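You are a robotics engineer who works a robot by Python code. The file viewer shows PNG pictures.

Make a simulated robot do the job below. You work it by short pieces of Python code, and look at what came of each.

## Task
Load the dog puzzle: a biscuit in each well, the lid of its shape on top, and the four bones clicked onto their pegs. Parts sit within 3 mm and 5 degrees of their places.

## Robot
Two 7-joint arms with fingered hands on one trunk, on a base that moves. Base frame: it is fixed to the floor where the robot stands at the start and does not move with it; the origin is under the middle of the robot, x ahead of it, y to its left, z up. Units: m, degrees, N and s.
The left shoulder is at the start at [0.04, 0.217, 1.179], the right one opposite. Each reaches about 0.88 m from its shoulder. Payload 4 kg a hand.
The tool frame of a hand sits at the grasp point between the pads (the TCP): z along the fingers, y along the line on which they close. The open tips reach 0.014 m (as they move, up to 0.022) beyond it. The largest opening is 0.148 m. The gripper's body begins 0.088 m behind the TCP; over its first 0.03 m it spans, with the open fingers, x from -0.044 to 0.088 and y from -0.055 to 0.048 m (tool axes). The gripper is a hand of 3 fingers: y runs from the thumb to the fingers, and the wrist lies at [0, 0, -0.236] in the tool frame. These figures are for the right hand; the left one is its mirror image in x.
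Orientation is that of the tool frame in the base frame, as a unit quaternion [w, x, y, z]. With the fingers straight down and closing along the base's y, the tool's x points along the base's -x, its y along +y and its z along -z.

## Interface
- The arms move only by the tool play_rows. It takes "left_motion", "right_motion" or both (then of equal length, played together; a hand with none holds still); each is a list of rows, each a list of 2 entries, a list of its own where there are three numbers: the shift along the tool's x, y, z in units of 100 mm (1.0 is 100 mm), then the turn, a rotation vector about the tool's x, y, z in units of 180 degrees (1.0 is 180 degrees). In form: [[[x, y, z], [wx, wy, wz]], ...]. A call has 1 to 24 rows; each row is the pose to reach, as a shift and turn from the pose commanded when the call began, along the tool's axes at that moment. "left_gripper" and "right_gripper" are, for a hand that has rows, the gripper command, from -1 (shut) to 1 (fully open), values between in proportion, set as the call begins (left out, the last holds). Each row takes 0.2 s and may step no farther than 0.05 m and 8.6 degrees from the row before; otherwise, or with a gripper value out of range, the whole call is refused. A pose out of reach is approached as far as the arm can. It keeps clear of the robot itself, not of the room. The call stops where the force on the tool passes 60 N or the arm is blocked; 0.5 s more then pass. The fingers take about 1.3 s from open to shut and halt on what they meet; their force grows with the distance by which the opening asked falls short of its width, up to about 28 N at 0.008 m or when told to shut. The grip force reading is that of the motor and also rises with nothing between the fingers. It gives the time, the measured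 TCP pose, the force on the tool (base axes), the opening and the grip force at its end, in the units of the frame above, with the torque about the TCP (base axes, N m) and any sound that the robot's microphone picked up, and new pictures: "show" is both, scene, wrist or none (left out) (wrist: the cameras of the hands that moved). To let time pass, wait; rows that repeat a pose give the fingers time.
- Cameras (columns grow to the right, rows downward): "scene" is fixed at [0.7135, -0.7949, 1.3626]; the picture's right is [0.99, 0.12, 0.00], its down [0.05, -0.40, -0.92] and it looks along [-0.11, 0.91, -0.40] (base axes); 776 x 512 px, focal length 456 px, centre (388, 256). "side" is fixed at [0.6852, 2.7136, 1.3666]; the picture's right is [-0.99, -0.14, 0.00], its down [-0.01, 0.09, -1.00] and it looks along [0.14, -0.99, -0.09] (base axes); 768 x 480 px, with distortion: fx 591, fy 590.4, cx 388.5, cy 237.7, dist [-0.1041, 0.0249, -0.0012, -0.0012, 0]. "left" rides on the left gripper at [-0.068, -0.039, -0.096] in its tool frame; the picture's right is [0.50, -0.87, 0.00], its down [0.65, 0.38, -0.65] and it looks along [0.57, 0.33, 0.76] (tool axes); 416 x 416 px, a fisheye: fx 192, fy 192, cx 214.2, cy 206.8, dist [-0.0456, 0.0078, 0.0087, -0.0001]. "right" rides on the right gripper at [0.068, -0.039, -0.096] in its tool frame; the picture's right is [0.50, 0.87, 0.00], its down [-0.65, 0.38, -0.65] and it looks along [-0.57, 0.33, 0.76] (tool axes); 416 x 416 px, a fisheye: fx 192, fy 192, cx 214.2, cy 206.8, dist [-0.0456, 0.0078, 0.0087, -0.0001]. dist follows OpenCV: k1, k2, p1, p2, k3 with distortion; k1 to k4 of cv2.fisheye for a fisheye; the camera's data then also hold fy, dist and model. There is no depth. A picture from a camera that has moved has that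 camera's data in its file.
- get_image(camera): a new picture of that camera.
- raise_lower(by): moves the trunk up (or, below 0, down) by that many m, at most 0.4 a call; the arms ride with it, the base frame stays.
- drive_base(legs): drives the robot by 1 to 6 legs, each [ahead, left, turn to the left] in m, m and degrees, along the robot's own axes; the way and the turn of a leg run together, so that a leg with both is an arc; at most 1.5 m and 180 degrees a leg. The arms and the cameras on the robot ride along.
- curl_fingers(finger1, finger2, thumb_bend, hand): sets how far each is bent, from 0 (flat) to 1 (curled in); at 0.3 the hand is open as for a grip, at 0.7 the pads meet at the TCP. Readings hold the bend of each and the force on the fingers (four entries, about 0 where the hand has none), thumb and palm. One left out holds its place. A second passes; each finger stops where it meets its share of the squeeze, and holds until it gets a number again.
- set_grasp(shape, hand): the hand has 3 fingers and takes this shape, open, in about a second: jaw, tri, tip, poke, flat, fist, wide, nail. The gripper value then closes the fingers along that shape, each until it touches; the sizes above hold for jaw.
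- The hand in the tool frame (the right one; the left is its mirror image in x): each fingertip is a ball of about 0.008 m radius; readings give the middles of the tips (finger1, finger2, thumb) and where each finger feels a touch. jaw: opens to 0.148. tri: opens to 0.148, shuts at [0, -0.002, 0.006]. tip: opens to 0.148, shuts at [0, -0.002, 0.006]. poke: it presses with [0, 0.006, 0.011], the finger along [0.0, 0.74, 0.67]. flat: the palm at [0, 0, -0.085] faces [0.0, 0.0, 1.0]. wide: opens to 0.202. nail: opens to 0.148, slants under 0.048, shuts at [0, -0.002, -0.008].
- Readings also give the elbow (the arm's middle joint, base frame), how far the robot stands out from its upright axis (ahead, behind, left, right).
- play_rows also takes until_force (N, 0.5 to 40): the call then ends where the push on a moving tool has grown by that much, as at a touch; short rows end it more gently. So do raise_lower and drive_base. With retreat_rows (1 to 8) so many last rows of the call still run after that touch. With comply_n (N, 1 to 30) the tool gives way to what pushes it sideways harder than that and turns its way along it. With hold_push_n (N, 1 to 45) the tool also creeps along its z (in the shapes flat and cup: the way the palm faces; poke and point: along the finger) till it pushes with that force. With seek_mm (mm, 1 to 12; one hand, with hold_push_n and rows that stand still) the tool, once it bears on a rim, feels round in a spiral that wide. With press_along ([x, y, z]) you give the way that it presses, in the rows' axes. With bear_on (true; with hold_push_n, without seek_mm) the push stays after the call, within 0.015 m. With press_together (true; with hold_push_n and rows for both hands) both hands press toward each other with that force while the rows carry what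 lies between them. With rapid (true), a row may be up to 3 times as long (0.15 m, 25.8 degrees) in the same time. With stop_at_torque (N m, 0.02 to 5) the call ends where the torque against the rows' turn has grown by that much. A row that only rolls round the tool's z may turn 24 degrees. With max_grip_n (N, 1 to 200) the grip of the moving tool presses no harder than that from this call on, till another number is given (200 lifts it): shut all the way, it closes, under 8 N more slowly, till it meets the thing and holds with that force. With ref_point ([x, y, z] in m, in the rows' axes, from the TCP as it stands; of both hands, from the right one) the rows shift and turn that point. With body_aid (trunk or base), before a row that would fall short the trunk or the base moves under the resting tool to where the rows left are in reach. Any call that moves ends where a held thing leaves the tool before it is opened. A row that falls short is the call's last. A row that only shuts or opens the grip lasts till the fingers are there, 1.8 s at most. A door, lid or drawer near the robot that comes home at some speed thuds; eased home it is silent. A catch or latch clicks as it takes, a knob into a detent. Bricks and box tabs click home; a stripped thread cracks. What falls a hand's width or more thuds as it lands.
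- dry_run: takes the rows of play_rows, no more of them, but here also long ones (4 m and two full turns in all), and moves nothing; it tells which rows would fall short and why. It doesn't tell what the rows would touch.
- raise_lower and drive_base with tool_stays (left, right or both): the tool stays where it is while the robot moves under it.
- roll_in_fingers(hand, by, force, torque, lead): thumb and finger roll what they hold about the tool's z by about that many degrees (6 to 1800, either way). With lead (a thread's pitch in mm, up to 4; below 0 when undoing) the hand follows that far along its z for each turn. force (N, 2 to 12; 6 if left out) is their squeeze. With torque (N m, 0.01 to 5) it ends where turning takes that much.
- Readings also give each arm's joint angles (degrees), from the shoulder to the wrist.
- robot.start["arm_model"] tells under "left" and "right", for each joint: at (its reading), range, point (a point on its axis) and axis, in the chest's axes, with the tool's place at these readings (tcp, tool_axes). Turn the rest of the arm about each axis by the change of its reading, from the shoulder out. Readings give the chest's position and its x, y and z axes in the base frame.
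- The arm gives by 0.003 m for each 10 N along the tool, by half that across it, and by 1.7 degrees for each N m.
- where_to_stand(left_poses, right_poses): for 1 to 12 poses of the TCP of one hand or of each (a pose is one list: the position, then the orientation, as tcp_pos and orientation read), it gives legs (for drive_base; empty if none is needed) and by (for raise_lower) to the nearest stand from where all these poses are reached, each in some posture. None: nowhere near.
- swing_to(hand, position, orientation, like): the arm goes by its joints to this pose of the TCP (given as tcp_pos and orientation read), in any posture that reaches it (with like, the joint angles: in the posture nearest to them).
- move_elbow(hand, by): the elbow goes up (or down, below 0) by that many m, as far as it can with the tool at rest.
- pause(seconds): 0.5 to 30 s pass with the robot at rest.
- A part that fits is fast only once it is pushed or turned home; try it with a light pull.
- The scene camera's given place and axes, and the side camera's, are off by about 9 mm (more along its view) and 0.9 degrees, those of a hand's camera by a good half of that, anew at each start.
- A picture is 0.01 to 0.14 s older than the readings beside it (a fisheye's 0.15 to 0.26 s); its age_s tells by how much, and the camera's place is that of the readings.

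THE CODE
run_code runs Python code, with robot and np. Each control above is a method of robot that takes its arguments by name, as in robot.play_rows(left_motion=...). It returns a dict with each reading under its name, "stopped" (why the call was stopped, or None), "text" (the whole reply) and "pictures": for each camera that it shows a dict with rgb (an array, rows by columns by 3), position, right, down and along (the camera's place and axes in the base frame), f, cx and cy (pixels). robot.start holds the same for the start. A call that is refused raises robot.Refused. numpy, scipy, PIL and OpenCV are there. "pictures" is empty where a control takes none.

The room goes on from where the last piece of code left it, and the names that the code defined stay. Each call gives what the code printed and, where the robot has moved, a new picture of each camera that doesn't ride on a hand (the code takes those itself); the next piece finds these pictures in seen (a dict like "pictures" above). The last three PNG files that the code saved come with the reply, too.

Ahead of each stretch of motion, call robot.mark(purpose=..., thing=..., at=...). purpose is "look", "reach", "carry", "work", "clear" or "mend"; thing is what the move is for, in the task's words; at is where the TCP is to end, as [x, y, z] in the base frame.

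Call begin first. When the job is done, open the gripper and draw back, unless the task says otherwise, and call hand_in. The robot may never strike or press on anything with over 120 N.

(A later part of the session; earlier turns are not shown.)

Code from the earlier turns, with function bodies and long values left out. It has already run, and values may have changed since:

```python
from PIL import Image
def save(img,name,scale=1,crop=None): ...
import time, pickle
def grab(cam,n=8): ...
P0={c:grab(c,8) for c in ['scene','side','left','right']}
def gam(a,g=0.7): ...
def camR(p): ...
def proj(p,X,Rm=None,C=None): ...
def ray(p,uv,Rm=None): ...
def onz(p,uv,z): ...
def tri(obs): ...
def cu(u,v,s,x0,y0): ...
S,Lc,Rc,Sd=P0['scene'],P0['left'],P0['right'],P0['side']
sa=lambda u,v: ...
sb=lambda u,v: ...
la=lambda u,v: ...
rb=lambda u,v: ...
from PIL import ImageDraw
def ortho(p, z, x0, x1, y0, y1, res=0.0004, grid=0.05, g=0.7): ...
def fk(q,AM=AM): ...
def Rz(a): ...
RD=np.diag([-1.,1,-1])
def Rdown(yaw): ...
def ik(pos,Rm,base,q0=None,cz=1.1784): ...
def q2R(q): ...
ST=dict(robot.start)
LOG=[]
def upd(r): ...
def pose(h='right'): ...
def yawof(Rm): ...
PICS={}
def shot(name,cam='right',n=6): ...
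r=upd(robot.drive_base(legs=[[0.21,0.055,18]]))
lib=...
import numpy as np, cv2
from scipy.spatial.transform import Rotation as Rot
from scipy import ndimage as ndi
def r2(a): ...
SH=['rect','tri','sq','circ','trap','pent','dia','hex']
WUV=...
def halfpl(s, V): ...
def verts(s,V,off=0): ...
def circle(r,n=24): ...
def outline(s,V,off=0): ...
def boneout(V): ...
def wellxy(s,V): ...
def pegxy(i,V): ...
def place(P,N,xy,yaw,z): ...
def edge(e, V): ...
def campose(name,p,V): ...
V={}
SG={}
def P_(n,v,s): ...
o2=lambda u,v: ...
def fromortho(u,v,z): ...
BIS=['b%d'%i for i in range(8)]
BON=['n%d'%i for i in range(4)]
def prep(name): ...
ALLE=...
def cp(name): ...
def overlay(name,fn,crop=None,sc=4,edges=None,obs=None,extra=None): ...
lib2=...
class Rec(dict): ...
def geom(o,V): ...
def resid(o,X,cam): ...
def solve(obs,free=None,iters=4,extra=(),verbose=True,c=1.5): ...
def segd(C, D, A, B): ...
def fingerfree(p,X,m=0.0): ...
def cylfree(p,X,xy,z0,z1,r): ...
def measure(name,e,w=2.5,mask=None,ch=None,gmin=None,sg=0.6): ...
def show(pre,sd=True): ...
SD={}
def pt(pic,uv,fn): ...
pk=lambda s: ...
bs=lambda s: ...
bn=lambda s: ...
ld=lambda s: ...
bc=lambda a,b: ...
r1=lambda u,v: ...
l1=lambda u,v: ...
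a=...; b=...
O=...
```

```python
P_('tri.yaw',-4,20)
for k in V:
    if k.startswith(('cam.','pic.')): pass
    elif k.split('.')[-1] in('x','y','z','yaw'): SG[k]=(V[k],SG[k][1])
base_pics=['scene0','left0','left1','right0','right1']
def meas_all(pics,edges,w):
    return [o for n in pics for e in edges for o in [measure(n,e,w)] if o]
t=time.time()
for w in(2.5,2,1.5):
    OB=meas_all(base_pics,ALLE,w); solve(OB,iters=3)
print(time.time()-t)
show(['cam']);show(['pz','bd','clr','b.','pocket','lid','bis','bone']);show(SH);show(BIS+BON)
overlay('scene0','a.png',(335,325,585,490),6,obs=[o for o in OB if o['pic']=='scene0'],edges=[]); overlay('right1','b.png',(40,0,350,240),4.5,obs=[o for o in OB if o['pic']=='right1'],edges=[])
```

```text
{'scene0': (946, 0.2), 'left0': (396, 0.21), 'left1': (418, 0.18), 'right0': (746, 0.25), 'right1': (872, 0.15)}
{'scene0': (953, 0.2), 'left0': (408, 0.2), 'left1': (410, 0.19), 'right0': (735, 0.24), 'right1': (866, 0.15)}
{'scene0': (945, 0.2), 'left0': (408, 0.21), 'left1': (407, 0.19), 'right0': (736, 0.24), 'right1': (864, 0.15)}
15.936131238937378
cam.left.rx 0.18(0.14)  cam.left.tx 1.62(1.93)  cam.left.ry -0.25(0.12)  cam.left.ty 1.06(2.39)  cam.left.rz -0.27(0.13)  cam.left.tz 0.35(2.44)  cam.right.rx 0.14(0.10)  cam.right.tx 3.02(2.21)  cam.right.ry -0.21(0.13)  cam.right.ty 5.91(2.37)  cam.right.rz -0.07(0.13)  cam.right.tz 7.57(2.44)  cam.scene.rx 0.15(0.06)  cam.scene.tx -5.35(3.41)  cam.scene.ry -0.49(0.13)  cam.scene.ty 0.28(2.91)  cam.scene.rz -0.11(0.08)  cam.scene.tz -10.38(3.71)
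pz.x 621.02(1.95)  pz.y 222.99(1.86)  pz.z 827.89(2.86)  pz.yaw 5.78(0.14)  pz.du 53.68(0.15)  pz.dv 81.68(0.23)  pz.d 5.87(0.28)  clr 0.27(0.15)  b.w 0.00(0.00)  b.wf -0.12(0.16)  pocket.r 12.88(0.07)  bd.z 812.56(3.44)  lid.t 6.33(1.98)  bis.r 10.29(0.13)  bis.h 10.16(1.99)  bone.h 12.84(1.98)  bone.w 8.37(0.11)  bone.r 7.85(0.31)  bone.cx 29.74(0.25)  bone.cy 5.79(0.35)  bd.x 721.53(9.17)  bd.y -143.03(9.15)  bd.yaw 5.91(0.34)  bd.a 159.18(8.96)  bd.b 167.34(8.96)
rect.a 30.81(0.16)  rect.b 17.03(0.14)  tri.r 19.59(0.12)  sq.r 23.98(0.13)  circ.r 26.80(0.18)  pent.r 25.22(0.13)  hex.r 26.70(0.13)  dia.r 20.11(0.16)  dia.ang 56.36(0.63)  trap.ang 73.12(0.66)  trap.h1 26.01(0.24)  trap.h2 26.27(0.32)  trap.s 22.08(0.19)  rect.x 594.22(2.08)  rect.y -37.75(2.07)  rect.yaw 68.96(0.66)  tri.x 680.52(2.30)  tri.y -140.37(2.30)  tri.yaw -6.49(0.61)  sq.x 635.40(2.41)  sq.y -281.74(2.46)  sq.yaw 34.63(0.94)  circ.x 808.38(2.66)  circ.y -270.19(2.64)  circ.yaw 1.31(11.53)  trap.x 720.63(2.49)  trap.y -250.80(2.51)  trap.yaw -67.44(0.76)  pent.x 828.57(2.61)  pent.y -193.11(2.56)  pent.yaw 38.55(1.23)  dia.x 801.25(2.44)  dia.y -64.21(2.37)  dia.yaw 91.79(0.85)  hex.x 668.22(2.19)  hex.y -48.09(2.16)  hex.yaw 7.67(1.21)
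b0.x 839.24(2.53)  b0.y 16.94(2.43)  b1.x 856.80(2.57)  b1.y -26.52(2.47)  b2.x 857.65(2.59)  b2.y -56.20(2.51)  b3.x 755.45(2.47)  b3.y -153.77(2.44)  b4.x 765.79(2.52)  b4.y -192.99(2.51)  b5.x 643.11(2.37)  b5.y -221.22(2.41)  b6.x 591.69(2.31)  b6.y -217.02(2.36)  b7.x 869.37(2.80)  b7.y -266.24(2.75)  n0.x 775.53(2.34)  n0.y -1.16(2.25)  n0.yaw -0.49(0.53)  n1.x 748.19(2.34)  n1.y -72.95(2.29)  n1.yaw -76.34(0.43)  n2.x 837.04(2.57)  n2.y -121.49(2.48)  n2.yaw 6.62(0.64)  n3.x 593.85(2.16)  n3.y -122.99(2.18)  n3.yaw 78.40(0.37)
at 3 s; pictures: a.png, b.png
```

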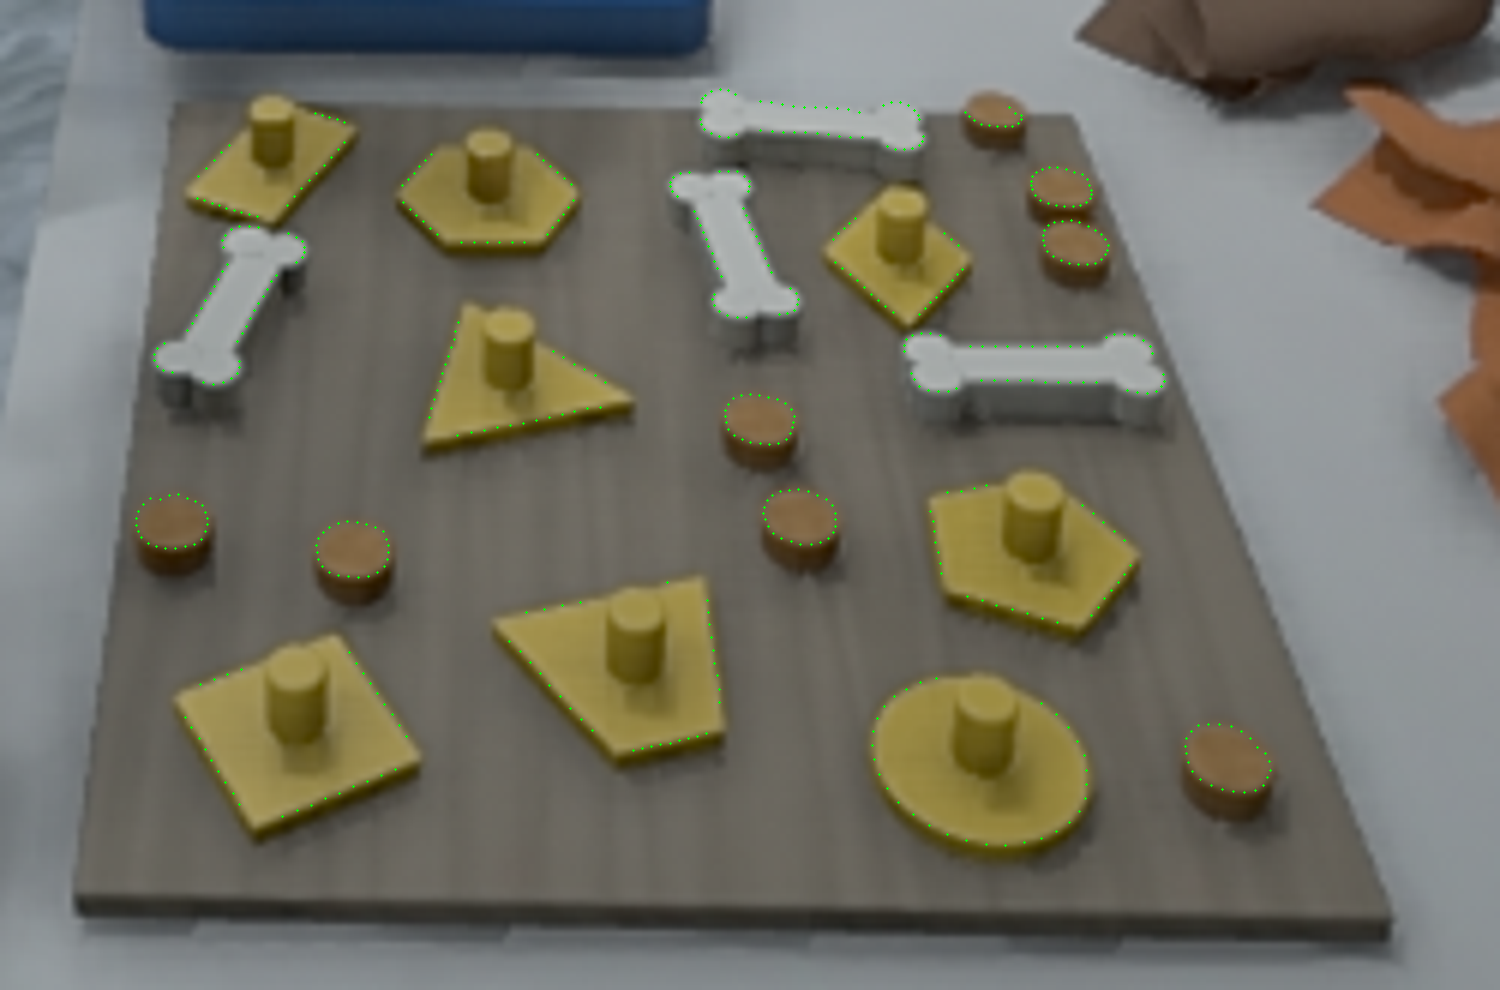

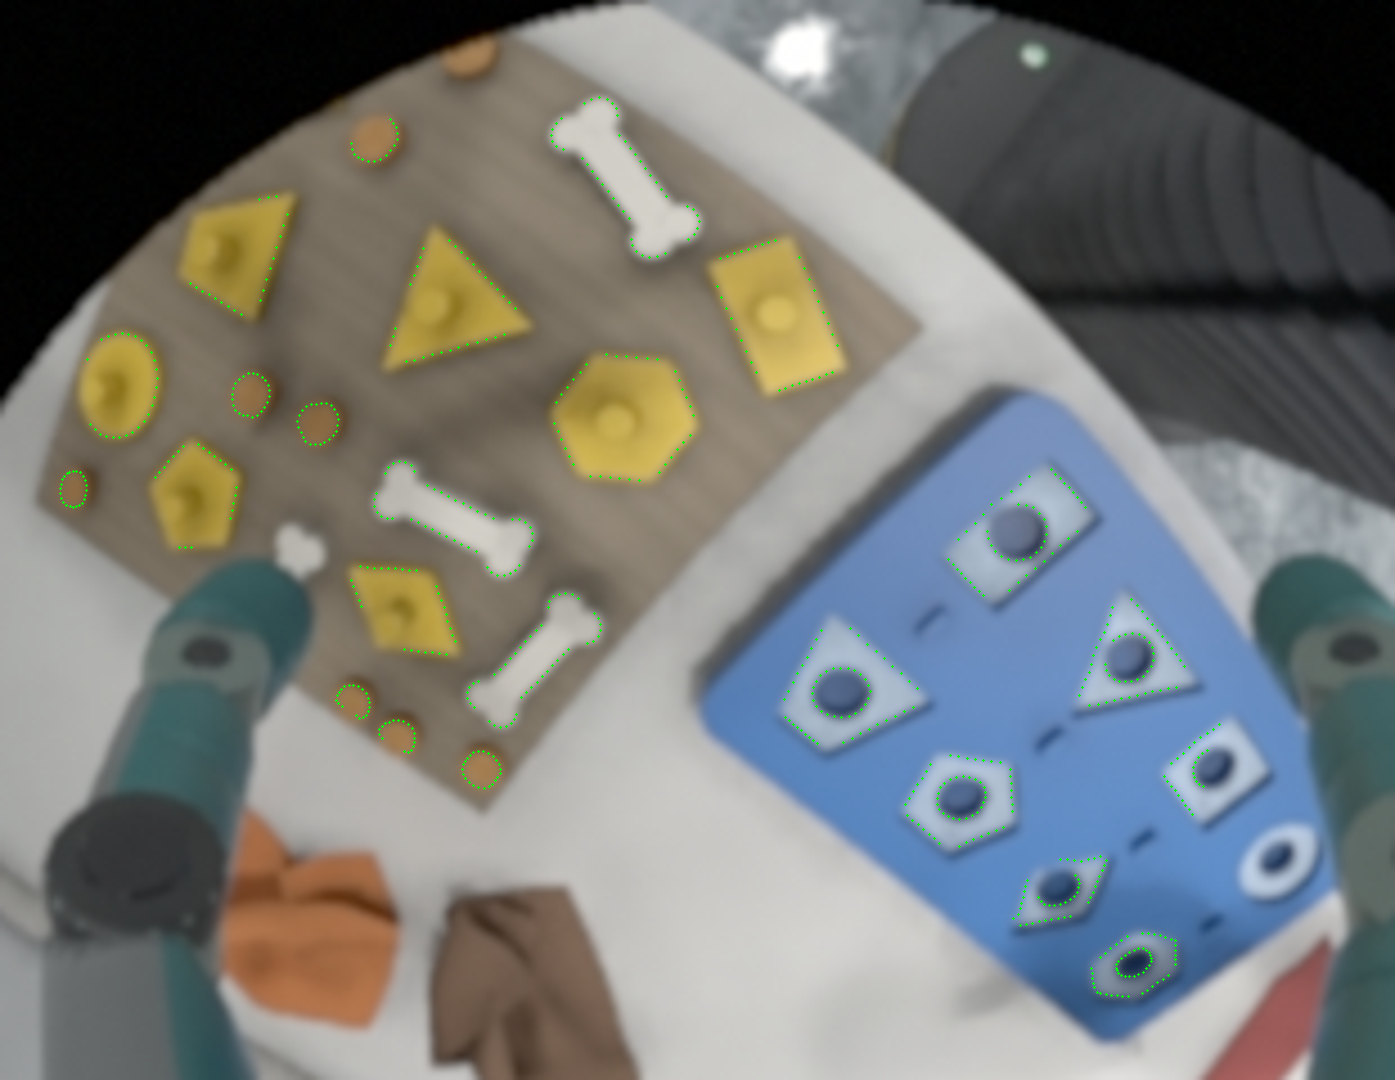

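```python
lib2=lib2.replace("if k=='board': ok&=face>0","if k=='board': ok&=face<0.0"); open('lib2.py','w').write(lib2); exec(lib2)
solve(O,iters=2,free=lambda k:k.startswith('bd.') and k!='bd.z')
for w in(2.5,1.5):
    OB=meas_all(base_pics,ALLE,w); solve(OB,iters=3)
show(['cam']);show(['pz','bd','clr','b.','pocket','lid','bis','bone'])
p=cp('scene0'); s6=lambda u,v:cu(u,v,6,335,325)
def height(top,bot,ztop):
    X=onz(p,s6(*top),ztop); zs=np.linspace(0,0.04,401); uv=proj(p,X-zs[:,None]*[0,0,1]); return zs[np.abs(uv[:,1]-s6(*bot)[1]).argmin()]*1000
zb=(V['bd.z']+V['bis.h'])/1000
print('bis',height((352,578),(352,603),zb),height((1232,792),(1230,820),zb),height((800,545),(800,571),zb))
print('bone',height((1035,381),(1035,421),zb+.003),'lid',height((990,846),(990,857),zb-.005),height((495,242),(495,253),zb-.005),'knob',height((296,688),(296,742),zb+.012),height((986,722),(986,775),zb+.012), 'board',height((700,905),(700,924),zb-.01))
p1=cp('right1'); T,Rt=p1['tcp'],p1['Rt']; tipsW=T+p1['tips']@Rt.T
print(proj(p1,tipsW),proj(PICS['right1'],tipsW))
ex=[]
for X in tipsW:
    d=X-p1['position']; d/=np.linalg.norm(d); a=np.cross(d,[0,0,1]); a/=np.linalg.norm(a); b=np.cross(d,a)
    ex+=[X+0.008*(a*np.cos(t)+b*np.sin(t)) for t in np.linspace(0,6.28,30)]
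overlay('right1','a.png',(50,100,380,310),4.5,edges=[],extra=np.array(ex))
p1=cp('left1'); T,Rt=p1['tcp'],p1['Rt']; tipsW=T+p1['tips']@Rt.T
ex=[]
for X in tipsW:
    d=X-p1['position']; d/=np.linalg.norm(d); a=np.cross(d,[0,0,1]); a/=np.linalg.norm(a); b=np.cross(d,a)
    ex+=[X+0.008*(a*np.cos(t)+b*np.sin(t)) for t in np.linspace(0,6.28,30)]
overlay('left1','b.png',(50,100,380,310),4.5,edges=[],extra=np.array(ex))
```

```text
{'scene0': (64, 0.24), 'left0': (18, 0.42), 'left1': (14, 0.38), 'right1': (46, 0.31), 'right0': (28, 0.46)}
{'scene0': (1032, 0.2), 'left0': (407, 0.2), 'left1': (408, 0.18), 'right0': (772, 0.24), 'right1': (939, 0.15)}
{'scene0': (1021, 0.2), 'left0': (406, 0.2), 'left1': (408, 0.18), 'right0': (768, 0.23), 'right1': (937, 0.15)}
cam.left.rx 0.18(0.14)  cam.left.tx 1.62(1.93)  cam.left.ry -0.26(0.12)  cam.left.ty 1.23(2.38)  cam.left.rz -0.27(0.13)  cam.left.tz 0.34(2.44)  cam.right.rx 0.13(0.10)  cam.right.tx 3.11(2.19)  cam.right.ry -0.21(0.13)  cam.right.ty 5.87(2.37)  cam.right.rz -0.08(0.13)  cam.right.tz 7.52(2.44)  cam.scene.rx 0.15(0.06)  cam.scene.tx -5.49(3.39)  cam.scene.ry -0.49(0.13)  cam.scene.ty 0.32(2.88)  cam.scene.rz -0.12(0.08)  cam.scene.tz -10.03(3.68)
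pz.x 620.92(1.94)  pz.y 223.04(1.86)  pz.z 828.05(2.86)  pz.yaw 5.78(0.14)  pz.du 53.67(0.15)  pz.dv 81.67(0.23)  pz.d 5.87(0.28)  clr 0.27(0.15)  b.w 0.00(0.00)  b.wf -0.12(0.16)  pocket.r 12.87(0.07)  bd.z 810.83(2.91)  lid.t 8.19(0.61)  bis.r 10.29(0.13)  bis.h 12.02(0.65)  bone.h 14.70(0.62)  bone.w 8.36(0.11)  bone.r 7.85(0.31)  bone.cx 29.74(0.25)  bone.cy 5.79(0.35)  bd.x 728.26(2.39)  bd.y -147.91(2.37)  bd.yaw 5.91(0.17)  bd.a 159.52(0.53)  bd.b 169.19(0.61)
bis 8.8 9.4 9.3
bone 14.9 lid 3.7 4.4 knob 18.2 17.8 board 6.3
[[326.2734 133.4905]
 [211.7743 259.0646]
 [ 95.9341 133.296 ]] [[325.1369 146.04  ]
 [214.7605 262.2755]
 [103.9307 144.4146]]
at 3 s; pictures: a.png, b.png
```

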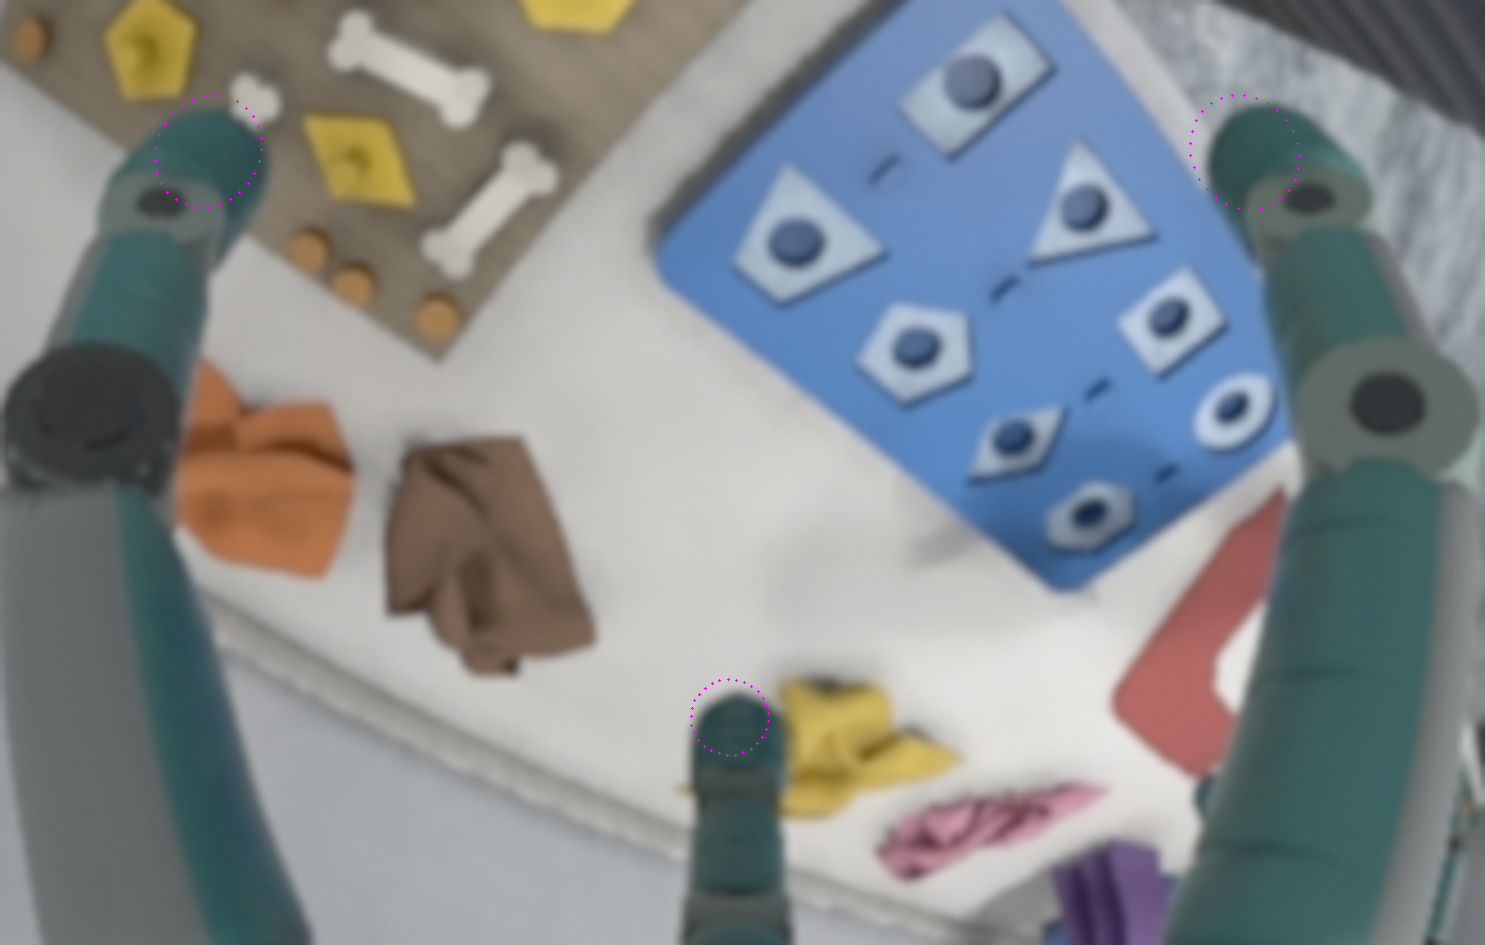

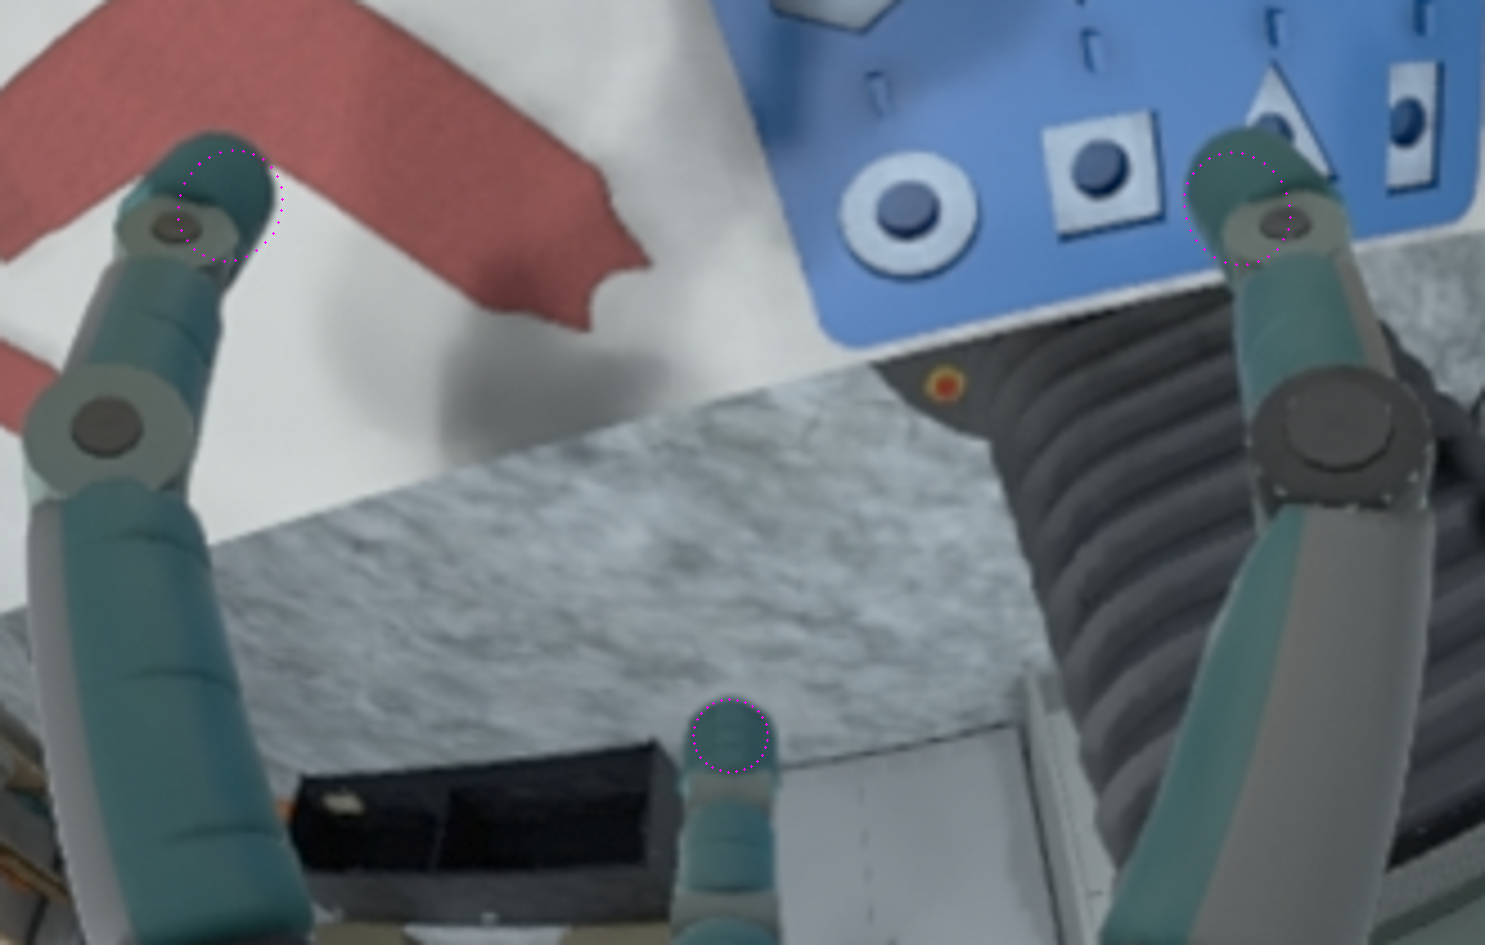

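```python
TIPO=[]
for n,uvs in [('right1',[(1262,160),(738,733),(214,164)]),('left1',[(220,187),(730,736),(1240,183)])]:
    p=PICS[n]
    for tp,uv in zip(p['tips'],uvs):
        def fn(V,n=n,tp=tp,p=p):
            w=np.array([V['pic.%s.r%s'%(n,a)] for a in 'xyz']); t=np.array([V['pic.%s.t%s'%(n,a)] for a in 'xyz'])
            return (p['tcp']+Rot.from_rotvec(np.radians(w)).apply(p['Rt']@tp))*1000+t
        o=pt(n,cu(*uv,4.5,50,100),fn); o['sg']=1.5; TIPO.append(o)
SG['lid.t']=(4.3,.4); SG['bis.h']=(9.3,.4); SG['bone.h']=(14.7,.4)
for w in(2,1.5):
    OB=meas_all(base_pics,ALLE,w); solve(OB+TIPO,iters=3)
print([o['r'].round(1) for o in TIPO])
show(['cam']);show(['pz','bd','clr','b.','pocket','lid','bis','bone']); show(BIS)
lib3=r'''
def G(width): return float(np.clip(2*width/0.148-1,-1,1))
def torows(poses,h='right'):
    p0,R0=pose(h)
    return [[list(map(float,R0.T@(p-p0)/0.1)),list(map(float,Rot.from_matrix(R0.T@Rm).as_rotvec()/np.pi))] for p,Rm in poses]
def curve(W,rad=0.06):
    W=[np.array(w,float) for w in W]; W=[w for i,w in enumerate(W) if i==0 or np.linalg.norm(w-W[i-1])>1e-5]; out=[W[0]]
    for i in range(1,len(W)-1):
        a,b,c=W[i-1:i+2]; la,lc=np.linalg.norm(b-a),np.linalg.norm(c-b)
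        ra=min(rad,la*(.5 if i>1 else .8)); rc=min(rad,lc*(.5 if i<len(W)-2 else .8))
        A=b+(a-b)*ra/la; C=b+(c-b)*rc/lc
        out+=[(1-t)**2*A+2*t*(1-t)*b+t*t*C for t in np.linspace(0,1,15)]
    out.append(W[-1]); out=np.array(out); s=np.r_[0,np.cumsum(np.linalg.norm(np.diff(out,axis=0),axis=1))]
    return out,s
def ease(n,k=2.5):
    t=np.arange(n)+.5; v=np.minimum(1,np.minimum(t,n-t)/k); return np.cumsum(v)/v.sum()
def path(W,R1=None,h='right',vmax=0.044,n=None,turn=(0.0,1.0),rad=0.06,k=2.5):
    p0,R0=pose(h); C,s=curve([p0]+list(W),rad); R1=R0 if R1 is None else R1
    rv=Rot.from_matrix(R1@R0.T).as_rotvec()
    for m in ([n] if n else range(2,25)):
        u=ease(m,k); P=np.stack([np.interp(u*s[-1],s,C[:,i]) for i in range(3)],1); a=np.clip((u-turn[0])/(turn[1]-turn[0]),0,1)
        if np.diff(np.r_[0,u]).max()*s[-1]<=vmax and np.diff(np.r_[0,a]).max()*np.degrees(np.linalg.norm(rv))<=8.2: break
    return [(p,Rot.from_rotvec(rv*x).as_matrix()@R0) for p,x in zip(P,a)]
def state(r=None):
    p,Rm=pose(); r=r or ST
    print('t %.1f'%r['time_s'],'tcp',(p*1000).round(1),'yaw %.2f'%yawof(Rm),'tilt',np.degrees(Rm[:2,2]).round(2),'F',r['right_ft_force'],'M',r['right_moment'],'w',r['right_width'],'g',r['right_gripper_force'],'stop',r['stopped'])
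    print('   tips',(np.array(r['right_fingertips'])*1000).round(1).tolist(),'ff',r['right_finger forces'],'q',r['right_joint angles'],'chest z',r['chest position'][2])
    base=set(robot.start)
    for k in r:
        if k not in base: print('   ',k,r[k])
def play(poses,grip=None,**kw):
    a=dict(right_motion=torows(poses),**kw)
    if grip is not None: a['right_gripper']=grip
    r=upd(robot.play_rows(**a)); state(r); return r
'''
open('lib3.py','w').write(lib3); exec(lib3)
ONBOARD=set(SH+BIS+BON)
def obstacles(skip):
    pts=[]
    for s in ONBOARD:
        if s==skip: continue
        e=('lid',s) if s in SH else ('bis',s) if s in BIS else ('bone',s)
        X=edge(e,V)[0]*1000
        if s in SH and s!='circ': X=np.vstack([X,place(verts(s,V)[0],verts(s,V)[0],[V[s+'.x'],V[s+'.y']],V[s+'.yaw'],X[0,2])[0]*1000])
        pts.append(X)
        if s in SH:
            for z in(8,13,18): pts.append(np.c_[circle(7.5)[0]+[V[s+'.x'],V[s+'.y']],np.full(24,X[0,2]+z)])
    return np.vstack(pts)
def clearance(skip,xy,yaw,r,zc):
    X=obstacles(skip); d=1e9
    for a in(30,150,270):
        u=np.array([np.cos(np.radians(yaw+a)),np.sin(np.radians(yaw+a))])
        for k in np.linspace(0,1,6):
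            c=np.r_[xy+u*(r+22*k),zc+25*k]; dz=np.maximum(c[2]-X[:,2],0)
            d=min(d,np.sqrt(((X[:,:2]-c[:2])**2).sum(1)+dz**2).min()-8-2*k)
    return d
XY=lambda s:np.array([V[s+'.x'],V[s+'.y']])
for s in BIS: print(s,[int(clearance(s,XY(s),y,24,V['bd.z']+8)) for y in range(0,120,10)])
```

```text
{'scene0': (1030, 0.22), 'left0': (406, 0.2), 'left1': (414, 0.18), 'right0': (769, 0.27), 'right1': (944, 0.17)}
{'scene0': (1024, 0.22), 'left0': (424, 0.22), 'left1': (410, 0.19), 'right0': (785, 0.27), 'right1': (956, 0.17)}
[array([-2.2,  1.1]), array([-1. , -1.6]), array([-0.9, -0.5]), array([0.3, 1.4]), array([-0.6, -0.6]), array([-0.3,  2.6])]
cam.left.rx 0.33(0.13)  cam.left.tx 2.48(0.69)  cam.left.ry -0.25(0.11)  cam.left.ty 2.61(0.65)  cam.left.rz -0.29(0.11)  cam.left.tz 2.46(0.83)  cam.right.rx 0.15(0.10)  cam.right.tx 2.27(0.72)  cam.right.ry -0.08(0.11)  cam.right.ty 4.15(0.63)  cam.right.rz -0.03(0.11)  cam.right.tz 7.79(0.80)  cam.scene.rx 0.22(0.06)  cam.scene.tx -6.60(2.00)  cam.scene.ry -0.51(0.10)  cam.scene.ty 2.89(1.38)  cam.scene.rz -0.16(0.07)  cam.scene.tz -9.13(2.08)
pz.x 619.44(0.68)  pz.y 222.69(0.65)  pz.z 826.91(0.94)  pz.yaw 5.82(0.11)  pz.du 53.69(0.11)  pz.dv 81.73(0.15)  pz.d 5.86(0.27)  clr 0.31(0.14)  b.w 0.00(0.00)  b.wf -0.13(0.15)  pocket.r 12.87(0.06)  bd.z 811.58(0.95)  lid.t 6.00(0.25)  bis.r 10.26(0.13)  bis.h 9.72(0.28)  bone.h 13.04(0.26)  bone.w 8.36(0.11)  bone.r 7.83(0.30)  bone.cx 29.73(0.24)  bone.cy 5.79(0.35)  bd.x 726.44(0.94)  bd.y -148.10(0.89)  bd.yaw 5.98(0.15)  bd.a 158.68(0.40)  bd.b 168.33(0.50)
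b0.x 837.71(1.18)  b0.y 16.83(1.10)  b1.x 855.21(1.18)  b1.y -26.47(1.08)  b2.x 856.07(1.18)  b2.y -56.17(1.10)  b3.x 754.07(1.04)  b3.y -153.91(0.97)  b4.x 764.39(1.09)  b4.y -193.10(1.00)  b5.x 641.91(0.97)  b5.y -221.48(0.94)  b6.x 590.55(0.96)  b6.y -217.24(0.97)  b7.x 867.80(1.33)  b7.y -266.09(1.17)
b0 [4, 1, 0, -2, -5, -7, -6, -2, -1, 2, 7, 8]
b1 [-3, -4, -7, -3, 0, 4, 4, 1, 0, -2, -6, -5]
b2 [7, 5, 1, -2, -6, -5, -3, -4, -7, -3, 0, 4]
b3 [-2, -4, -4, -2, 1, 3, 2, 2, 4, 8, 5, 0]
b4 [5, 8, 11, 10, 5, 0, -2, -4, -4, -2, 1, 4]
b5 [-3, 0, 3, 3, 5, 8, 7, 6, 7, 3, 0, -3]
b6 [13, 17, 15, 14, 14, 11, 8, 5, 3, 3, 5, 8]
b7 [7, 3, 1, 1, 1, 2, 4, 8, 12, 14, 14, 11]
at 3 s; pictures: none, as the robot has not moved
```

```python
tgt=np.r_[XY('b6')/1000,0.862]
p0,R0=pose()
pr=path([[tgt[0],tgt[1],0.93],tgt],Rdown(18),rad=0.15)
pl=path([[0.52,0.58,1.04]],h='left',n=len(pr))
print(len(pr))
d=robot.dry_run(right_motion=torows(pr),left_motion=torows(pl,'left')); print(d['text'])
```

```text
11
every row is in reach
left fingertips at the last pose, as now bent (base frame): [[0.574, 0.641, 1.034], [0.439, 0.597, 1.034], [0.545, 0.502, 1.034]]
right fingertips at the last pose, as now bent (base frame): [[0.509, -0.2, 0.858], [0.644, -0.156, 0.858], [0.614, -0.295, 0.858]]
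at 3 s; pictures: scene, side
```

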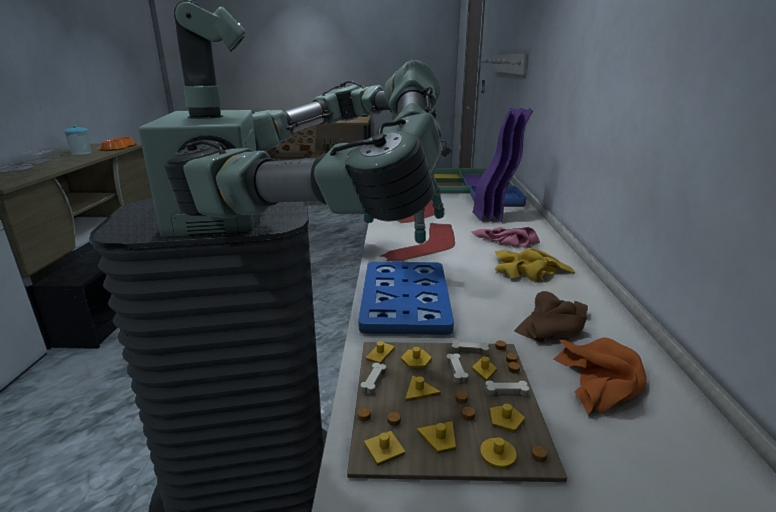

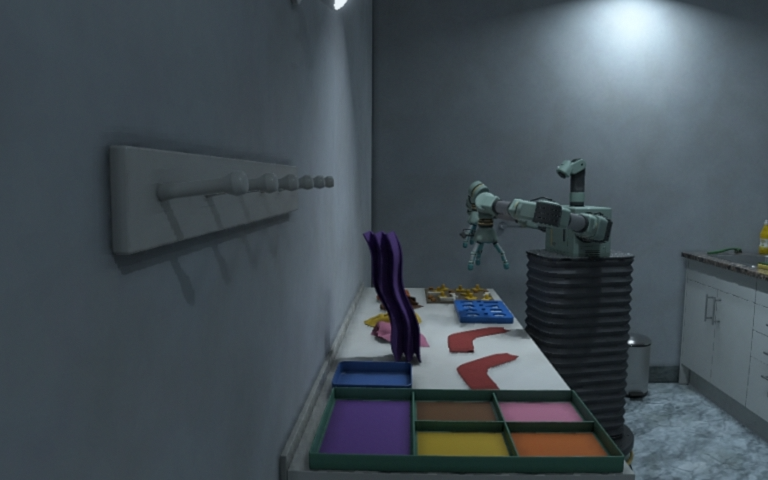

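```python
robot.mark(purpose='reach',thing='biscuit',at=[float(tgt[0]),float(tgt[1]),0.832])
r=play(pr,grip=G(0.032),left_motion=torows(pl,'left'))
print(r['text'])
shot('b6h'); prep('b6h'); shot('scene2','scene',3); prep('scene2'); shot('left2','left',6); prep('left2')
overlay('b6h','a.png',None,3)
save(gam(PICS['scene2']['rgb']),'b.png',5,(300,230,500,470))
```

```text
t 6.3 tcp [ 588.6 -216.7  863.6] yaw 18.19 tilt [-0.11 -0.02] F [0.5, 0.1, 0.4] M [0.02, 0.0, 0.02] w 0.0312 g 0.0 stop None
   tips [[20.1, 11.5, 6.0], [-19.9, 11.6, 5.8], [-0.4, -24.4, 4.8]] ff [0.0, 0.0, 0.0, 0.0, 0.0, 0.1] q [65.8, 90.3, -84.1, 134.3, -130.2, 91.8, 108.2] chest z 1.1791
    left joints allow a turn about the tool's z of [80.0, -290.0]
    right joints allow a turn about the tool's z of [60.0, -280.0]
time_s: 6.3
left_tcp_pos: [0.5199, 0.5796, 1.0386]
left_orientation: [-0.002, -0.158, 0.987, 0.0]
left_ft_force: [-0.4, 0.6, 0.1]
left_moment: [0.0, 0.01, 0.0]
left_width: 0.1481
left_gripper_force: 0.2
left_shape: jaw
left_bend: [0.3, 0.3, 0.3]
left_finger forces: [0.0, 0.0, 0.0, 0.0, 0.0, 0.0]
left_fingertips: [[-0.0708, 0.0407, 0.0062], [0.0702, 0.0412, 0.0056], [0.0, -0.0814, 0.0063]]
left_joint angles: [110.7, 61.9, -100.5, 102.5, -118.4, 117.6, -89.2]
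left_elbow: [0.2469, 0.6571, 1.2452]
right_tcp_pos: [0.5886, -0.2167, 0.8636]
right_orientation: [-0.001, -0.158, 0.987, 0.0]
right_ft_force: [0.5, 0.1, 0.4]
right_moment: [0.02, 0.0, 0.02]
right_width: 0.0312
right_gripper_force: 0.0
right_shape: jaw
right_bend: [0.62, 0.62, 0.61]
right_finger forces: [0.0, 0.0, 0.0, 0.0, 0.0, 0.1]
right_fingertips: [[0.0201, 0.0115, 0.006], [-0.0199, 0.0116, 0.0058], [-0.0004, -0.0244, 0.0048]]
right_joint angles: [65.8, 90.3, -84.1, 134.3, -130.2, 91.8, 108.2]
right_elbow: [0.4387, -0.4439, 1.1715]
left joints allow a turn about the tool's z of: [80.0, -290.0]
right joints allow a turn about the tool's z of: [60.0, -280.0]
trunk travel left (down, up): [-0.35, 0.156]
robot x, y, heading: [0.1909, 0.0902, 17.8]
stands out: [0.555, 0.276, 0.596, 0.65]
chest position: [0.2003, 0.0869, 1.1791]
chest axes: [[0.9508, 0.3097, -0.003], [-0.3097, 0.9508, 0.0003], [0.0029, 0.0007, 1.0]]
at 6 s; pictures: scene, side, a.png, b.png
```

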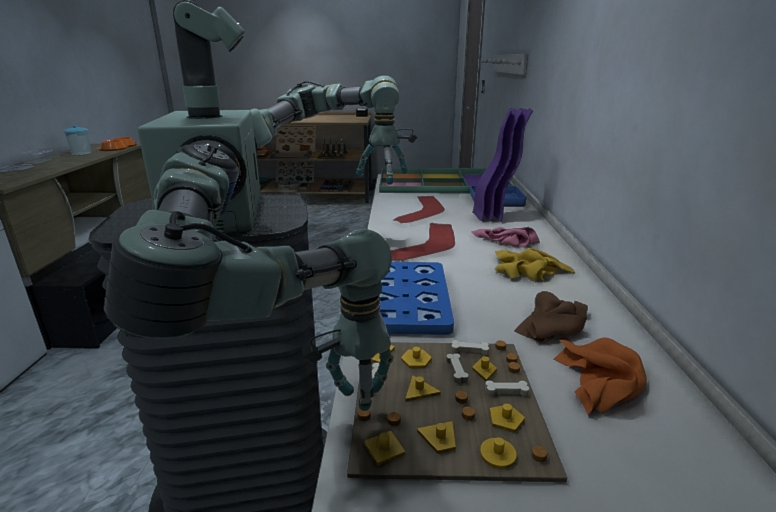

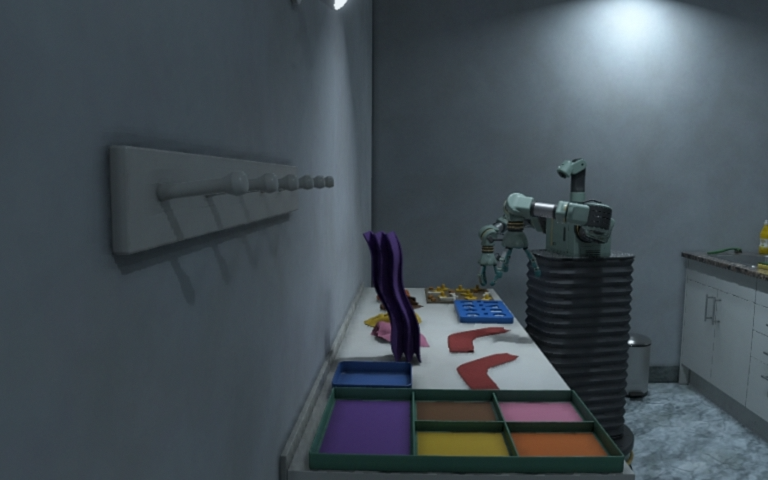

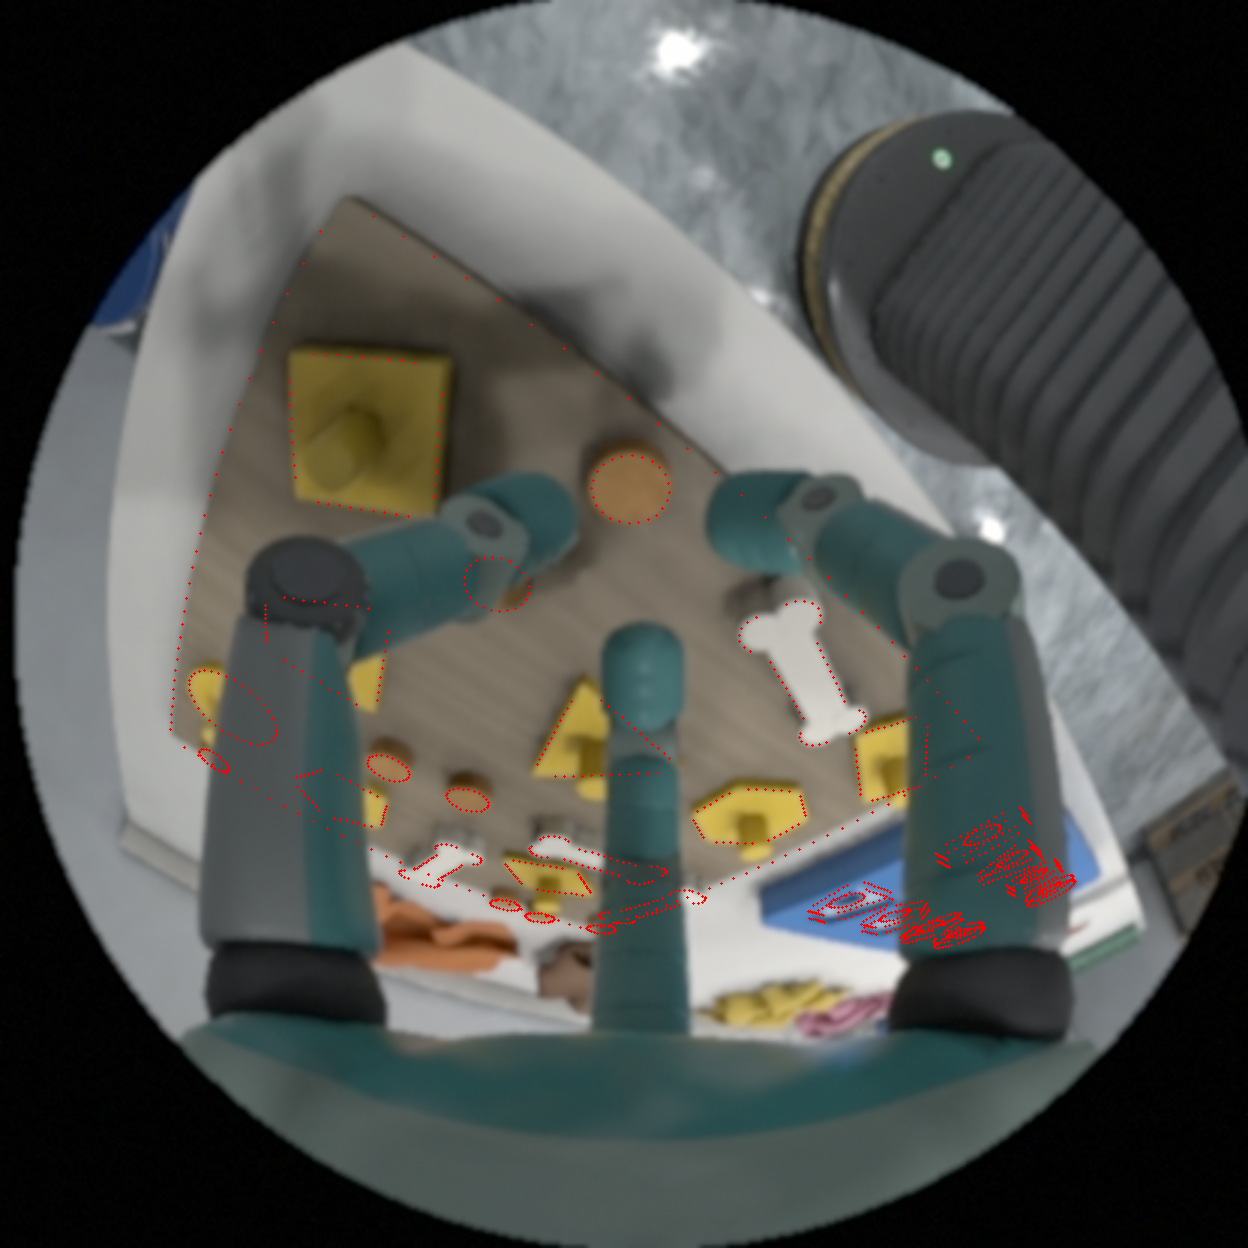

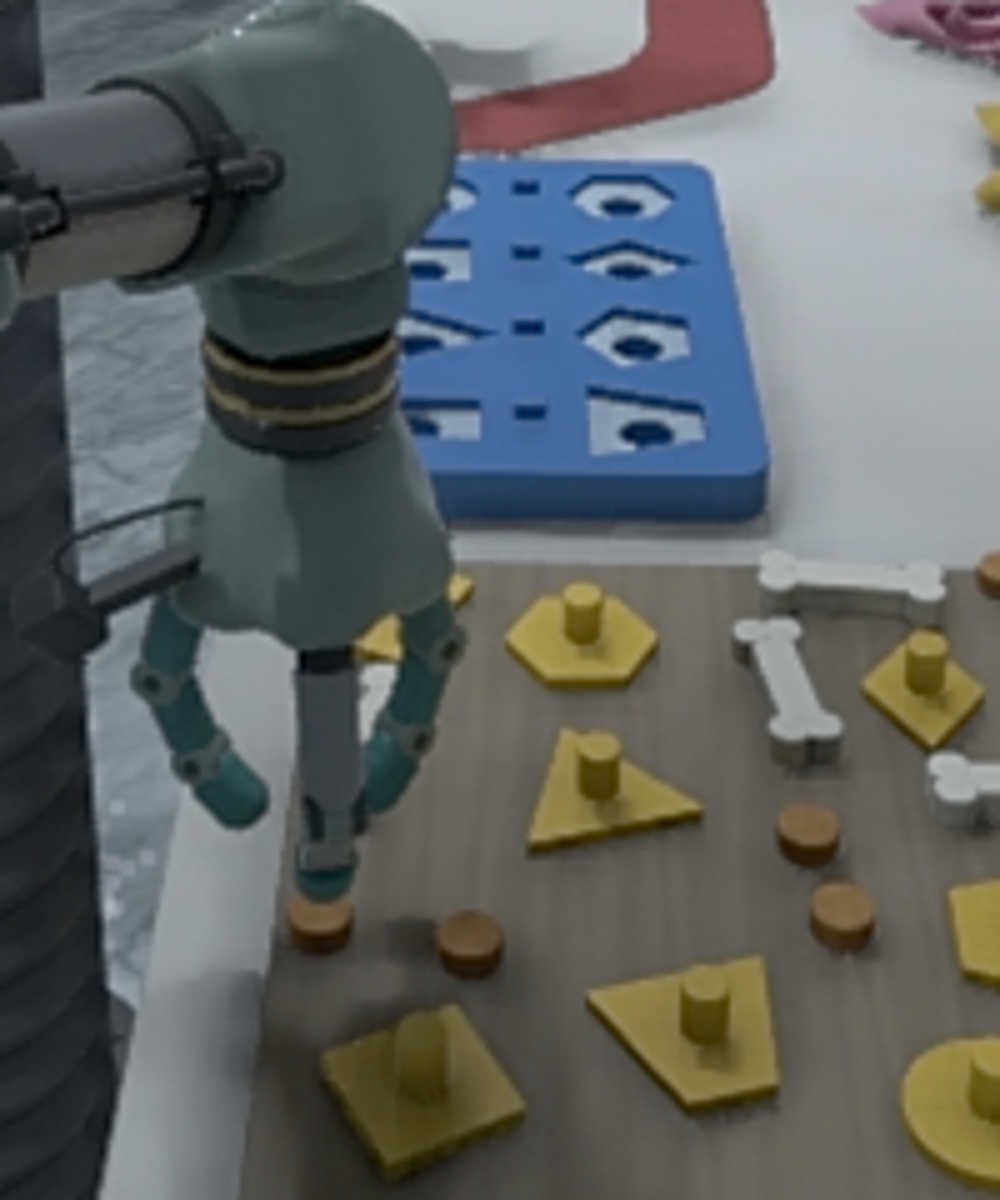

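```python
def fingerpt(n,uv,ang,off):
    p=cp(n); d=p['Rt'].T@ray(p,np.array(uv)); C=p['Rt'].T@(p['position']-p['tcp']); u=np.array([np.cos(np.radians(ang)),np.sin(np.radians(ang)),0]); nn=np.array([-u[1],u[0],0]); sg=np.sign(C@nn)
    t=(sg*off-C@nn)/(d@nn); X=C+t*d; return np.round([X@u*1000,X[2]*1000],1)
for off in (0.008,0.010):
    print('near shut: DIP',fingerpt('b6h',cu(820,497,3,0,0),30,off),fingerpt('b6h',cu(485,524,3,0,0),270,off),'PIP',fingerpt('b6h',cu(960,579,3,0,0),30,off),fingerpt('b6h',cu(307,577,3,0,0),270,off+.002))
    print('open: DIP',fingerpt('right1',cu(1022,432,3,0,0),30,off),'PIP',fingerpt('right1',cu(1076,569,3,0,0),30,off))
```

```text
near shut: DIP [ 40.  -11.9] [ 32.6 -14.5] PIP [ 51.8 -42.1] [ 51.4 -43.4]
open: DIP [ 76.3 -19.9] PIP [ 65.8 -50. ]
near shut: DIP [ 39.9 -15.1] [ 32.6 -17.4] PIP [ 51.2 -44.1] [ 50.7 -45.4]
open: DIP [ 74.8 -22.9] PIP [ 64.7 -51.8]
at 6 s; pictures: none, as the robot has not moved
```

```python
def fingerfree(p,X,m=0.0):
    C=np.array(p['position']); D=X-C; D/=np.linalg.norm(D,axis=1,keepdims=True); ok=np.ones(len(X),bool)
    for h,((T,Rt),tips) in p['both'].items():
        if p['cam'] in('left','right') and h!=p['cam']: continue
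        for tp in tips:
            rr=np.hypot(*tp[:2]); u=np.r_[tp[:2]/rr,0]; k=(0.082-rr)/0.059
            dip=u*(0.075-0.038*k)+[0,0,-0.022+0.007*k]; pip=u*(0.065-0.014*k)+[0,0,-0.051+0.007*k]; b=u*0.036+[0,0,-0.095]
            W=lambda a:T+Rt@a
            ok&=(segd(C,D,W(tp),W(dip))>0.0118+m)&(segd(C,D,W(dip),W(pip))>0.0135+m)&(segd(C,D,W(pip),W(b))>0.0145+m)
        if p['cam'] not in('left','right'): ok&=segd(C,D,T+Rt@[0,0,-.1],T+Rt@[0,0,-.3])>0.075
    if p['cam'] in('left','right'): ok&=(proj(p,X)[:,1]<325)&(D[:,2]<-0.36)
    return ok
PE={n:ALLE for n in base_pics+['left2','b6h']}
OBS={}
def remeasure(names,w=1.5):
    for n in names: OBS[n]=[o for e in PE[n] for o in [measure(n,e,w,mask=MASK.get(n))] if o]
MASK={}
def allobs(): return [o for n in OBS for o in OBS[n]]+TIPO
EXTRA=[]
for w in(2.5,1.5):
    remeasure(PE,w); solve(allobs(),iters=3)
print([o['r'].round(1) for o in TIPO])
show(['cam']);show(['pz','bd','clr','b.','pocket','lid','bis','bone']); show(['b6']); show(['pic.'],False)
overlay('b6h','a.png',(50,50,350,320),4,obs=OBS['b6h'],edges=[])
```

```text
{'scene0': (1032, 0.21), 'left0': (422, 0.22), 'left1': (414, 0.19), 'right0': (888, 0.29), 'right1': (1016, 0.17), 'left2': (101, 0.16), 'b6h': (280, 0.22)}
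{'scene0': (1022, 0.22), 'left0': (431, 0.22), 'left1': (414, 0.19), 'right0': (883, 0.29), 'right1': (1015, 0.16), 'left2': (107, 0.17), 'b6h': (281, 0.22)}
[array([-1.9,  1.3]), array([-0.8, -1.5]), array([-0.8, -0.3]), array([0.5, 1.4]), array([-0.6, -0.7]), array([-0.5,  2.7])]
cam.left.rx 0.35(0.13)  cam.left.tx 2.35(0.65)  cam.left.ry -0.18(0.09)  cam.left.ty 2.73(0.64)  cam.left.rz -0.30(0.09)  cam.left.tz 2.17(0.81)  cam.right.rx 0.11(0.08)  cam.right.tx 2.19(0.67)  cam.right.ry -0.12(0.09)  cam.right.ty 3.95(0.60)  cam.right.rz -0.04(0.09)  cam.right.tz 7.83(0.78)  cam.scene.rx 0.21(0.06)  cam.scene.tx -5.84(1.61)  cam.scene.ry -0.56(0.09)  cam.scene.ty 2.93(1.28)  cam.scene.rz -0.12(0.06)  cam.scene.tz -10.32(1.66)
pz.x 619.36(0.63)  pz.y 222.82(0.60)  pz.z 826.28(0.83)  pz.yaw 5.86(0.08)  pz.du 53.79(0.09)  pz.dv 81.91(0.12)  pz.d 5.82(0.25)  clr 0.27(0.13)  b.w 0.00(0.00)  b.wf -0.07(0.14)  pocket.r 12.87(0.06)  bd.z 811.11(0.84)  lid.t 6.10(0.24)  bis.r 10.38(0.11)  bis.h 9.79(0.27)  bone.h 13.01(0.25)  bone.w 8.34(0.08)  bone.r 7.87(0.27)  bone.cx 29.78(0.21)  bone.cy 5.78(0.30)  bd.x 726.62(0.76)  bd.y -148.66(0.74)  bd.yaw 6.02(0.13)  bd.a 158.85(0.34)  bd.b 168.52(0.37)
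b6.x 590.82(0.74)  b6.y -217.85(0.73)
pic.left0.rx -0.00  pic.left0.tx 0.07  pic.left0.ry 0.02  pic.left0.ty -0.22  pic.left0.rz -0.04  pic.left0.tz 0.11  pic.right0.rx -0.06  pic.right0.tx -0.09  pic.right0.ry -0.01  pic.right0.ty -0.25  pic.right0.rz 0.00  pic.right0.tz 0.04  pic.left1.rx 0.11  pic.left1.tx 0.10  pic.left1.ry 0.02  pic.left1.ty 0.35  pic.left1.rz 0.03  pic.left1.tz -0.43  pic.right1.rx -0.00  pic.right1.tx -0.77  pic.right1.ry 0.07  pic.right1.ty 0.44  pic.right1.rz 0.02  pic.right1.tz 0.24  pic.b6h.rx 0.05  pic.b6h.tx 0.44  pic.b6h.ry -0.05  pic.b6h.ty 0.13  pic.b6h.rz -0.01  pic.b6h.tz -0.16  pic.left2.rx -0.08  pic.left2.tx 0.32  pic.left2.ry -0.06  pic.left2.ty -0.37  pic.left2.rz 0.03  pic.left2.tz 0.19
at 6 s; pictures: a.png
```

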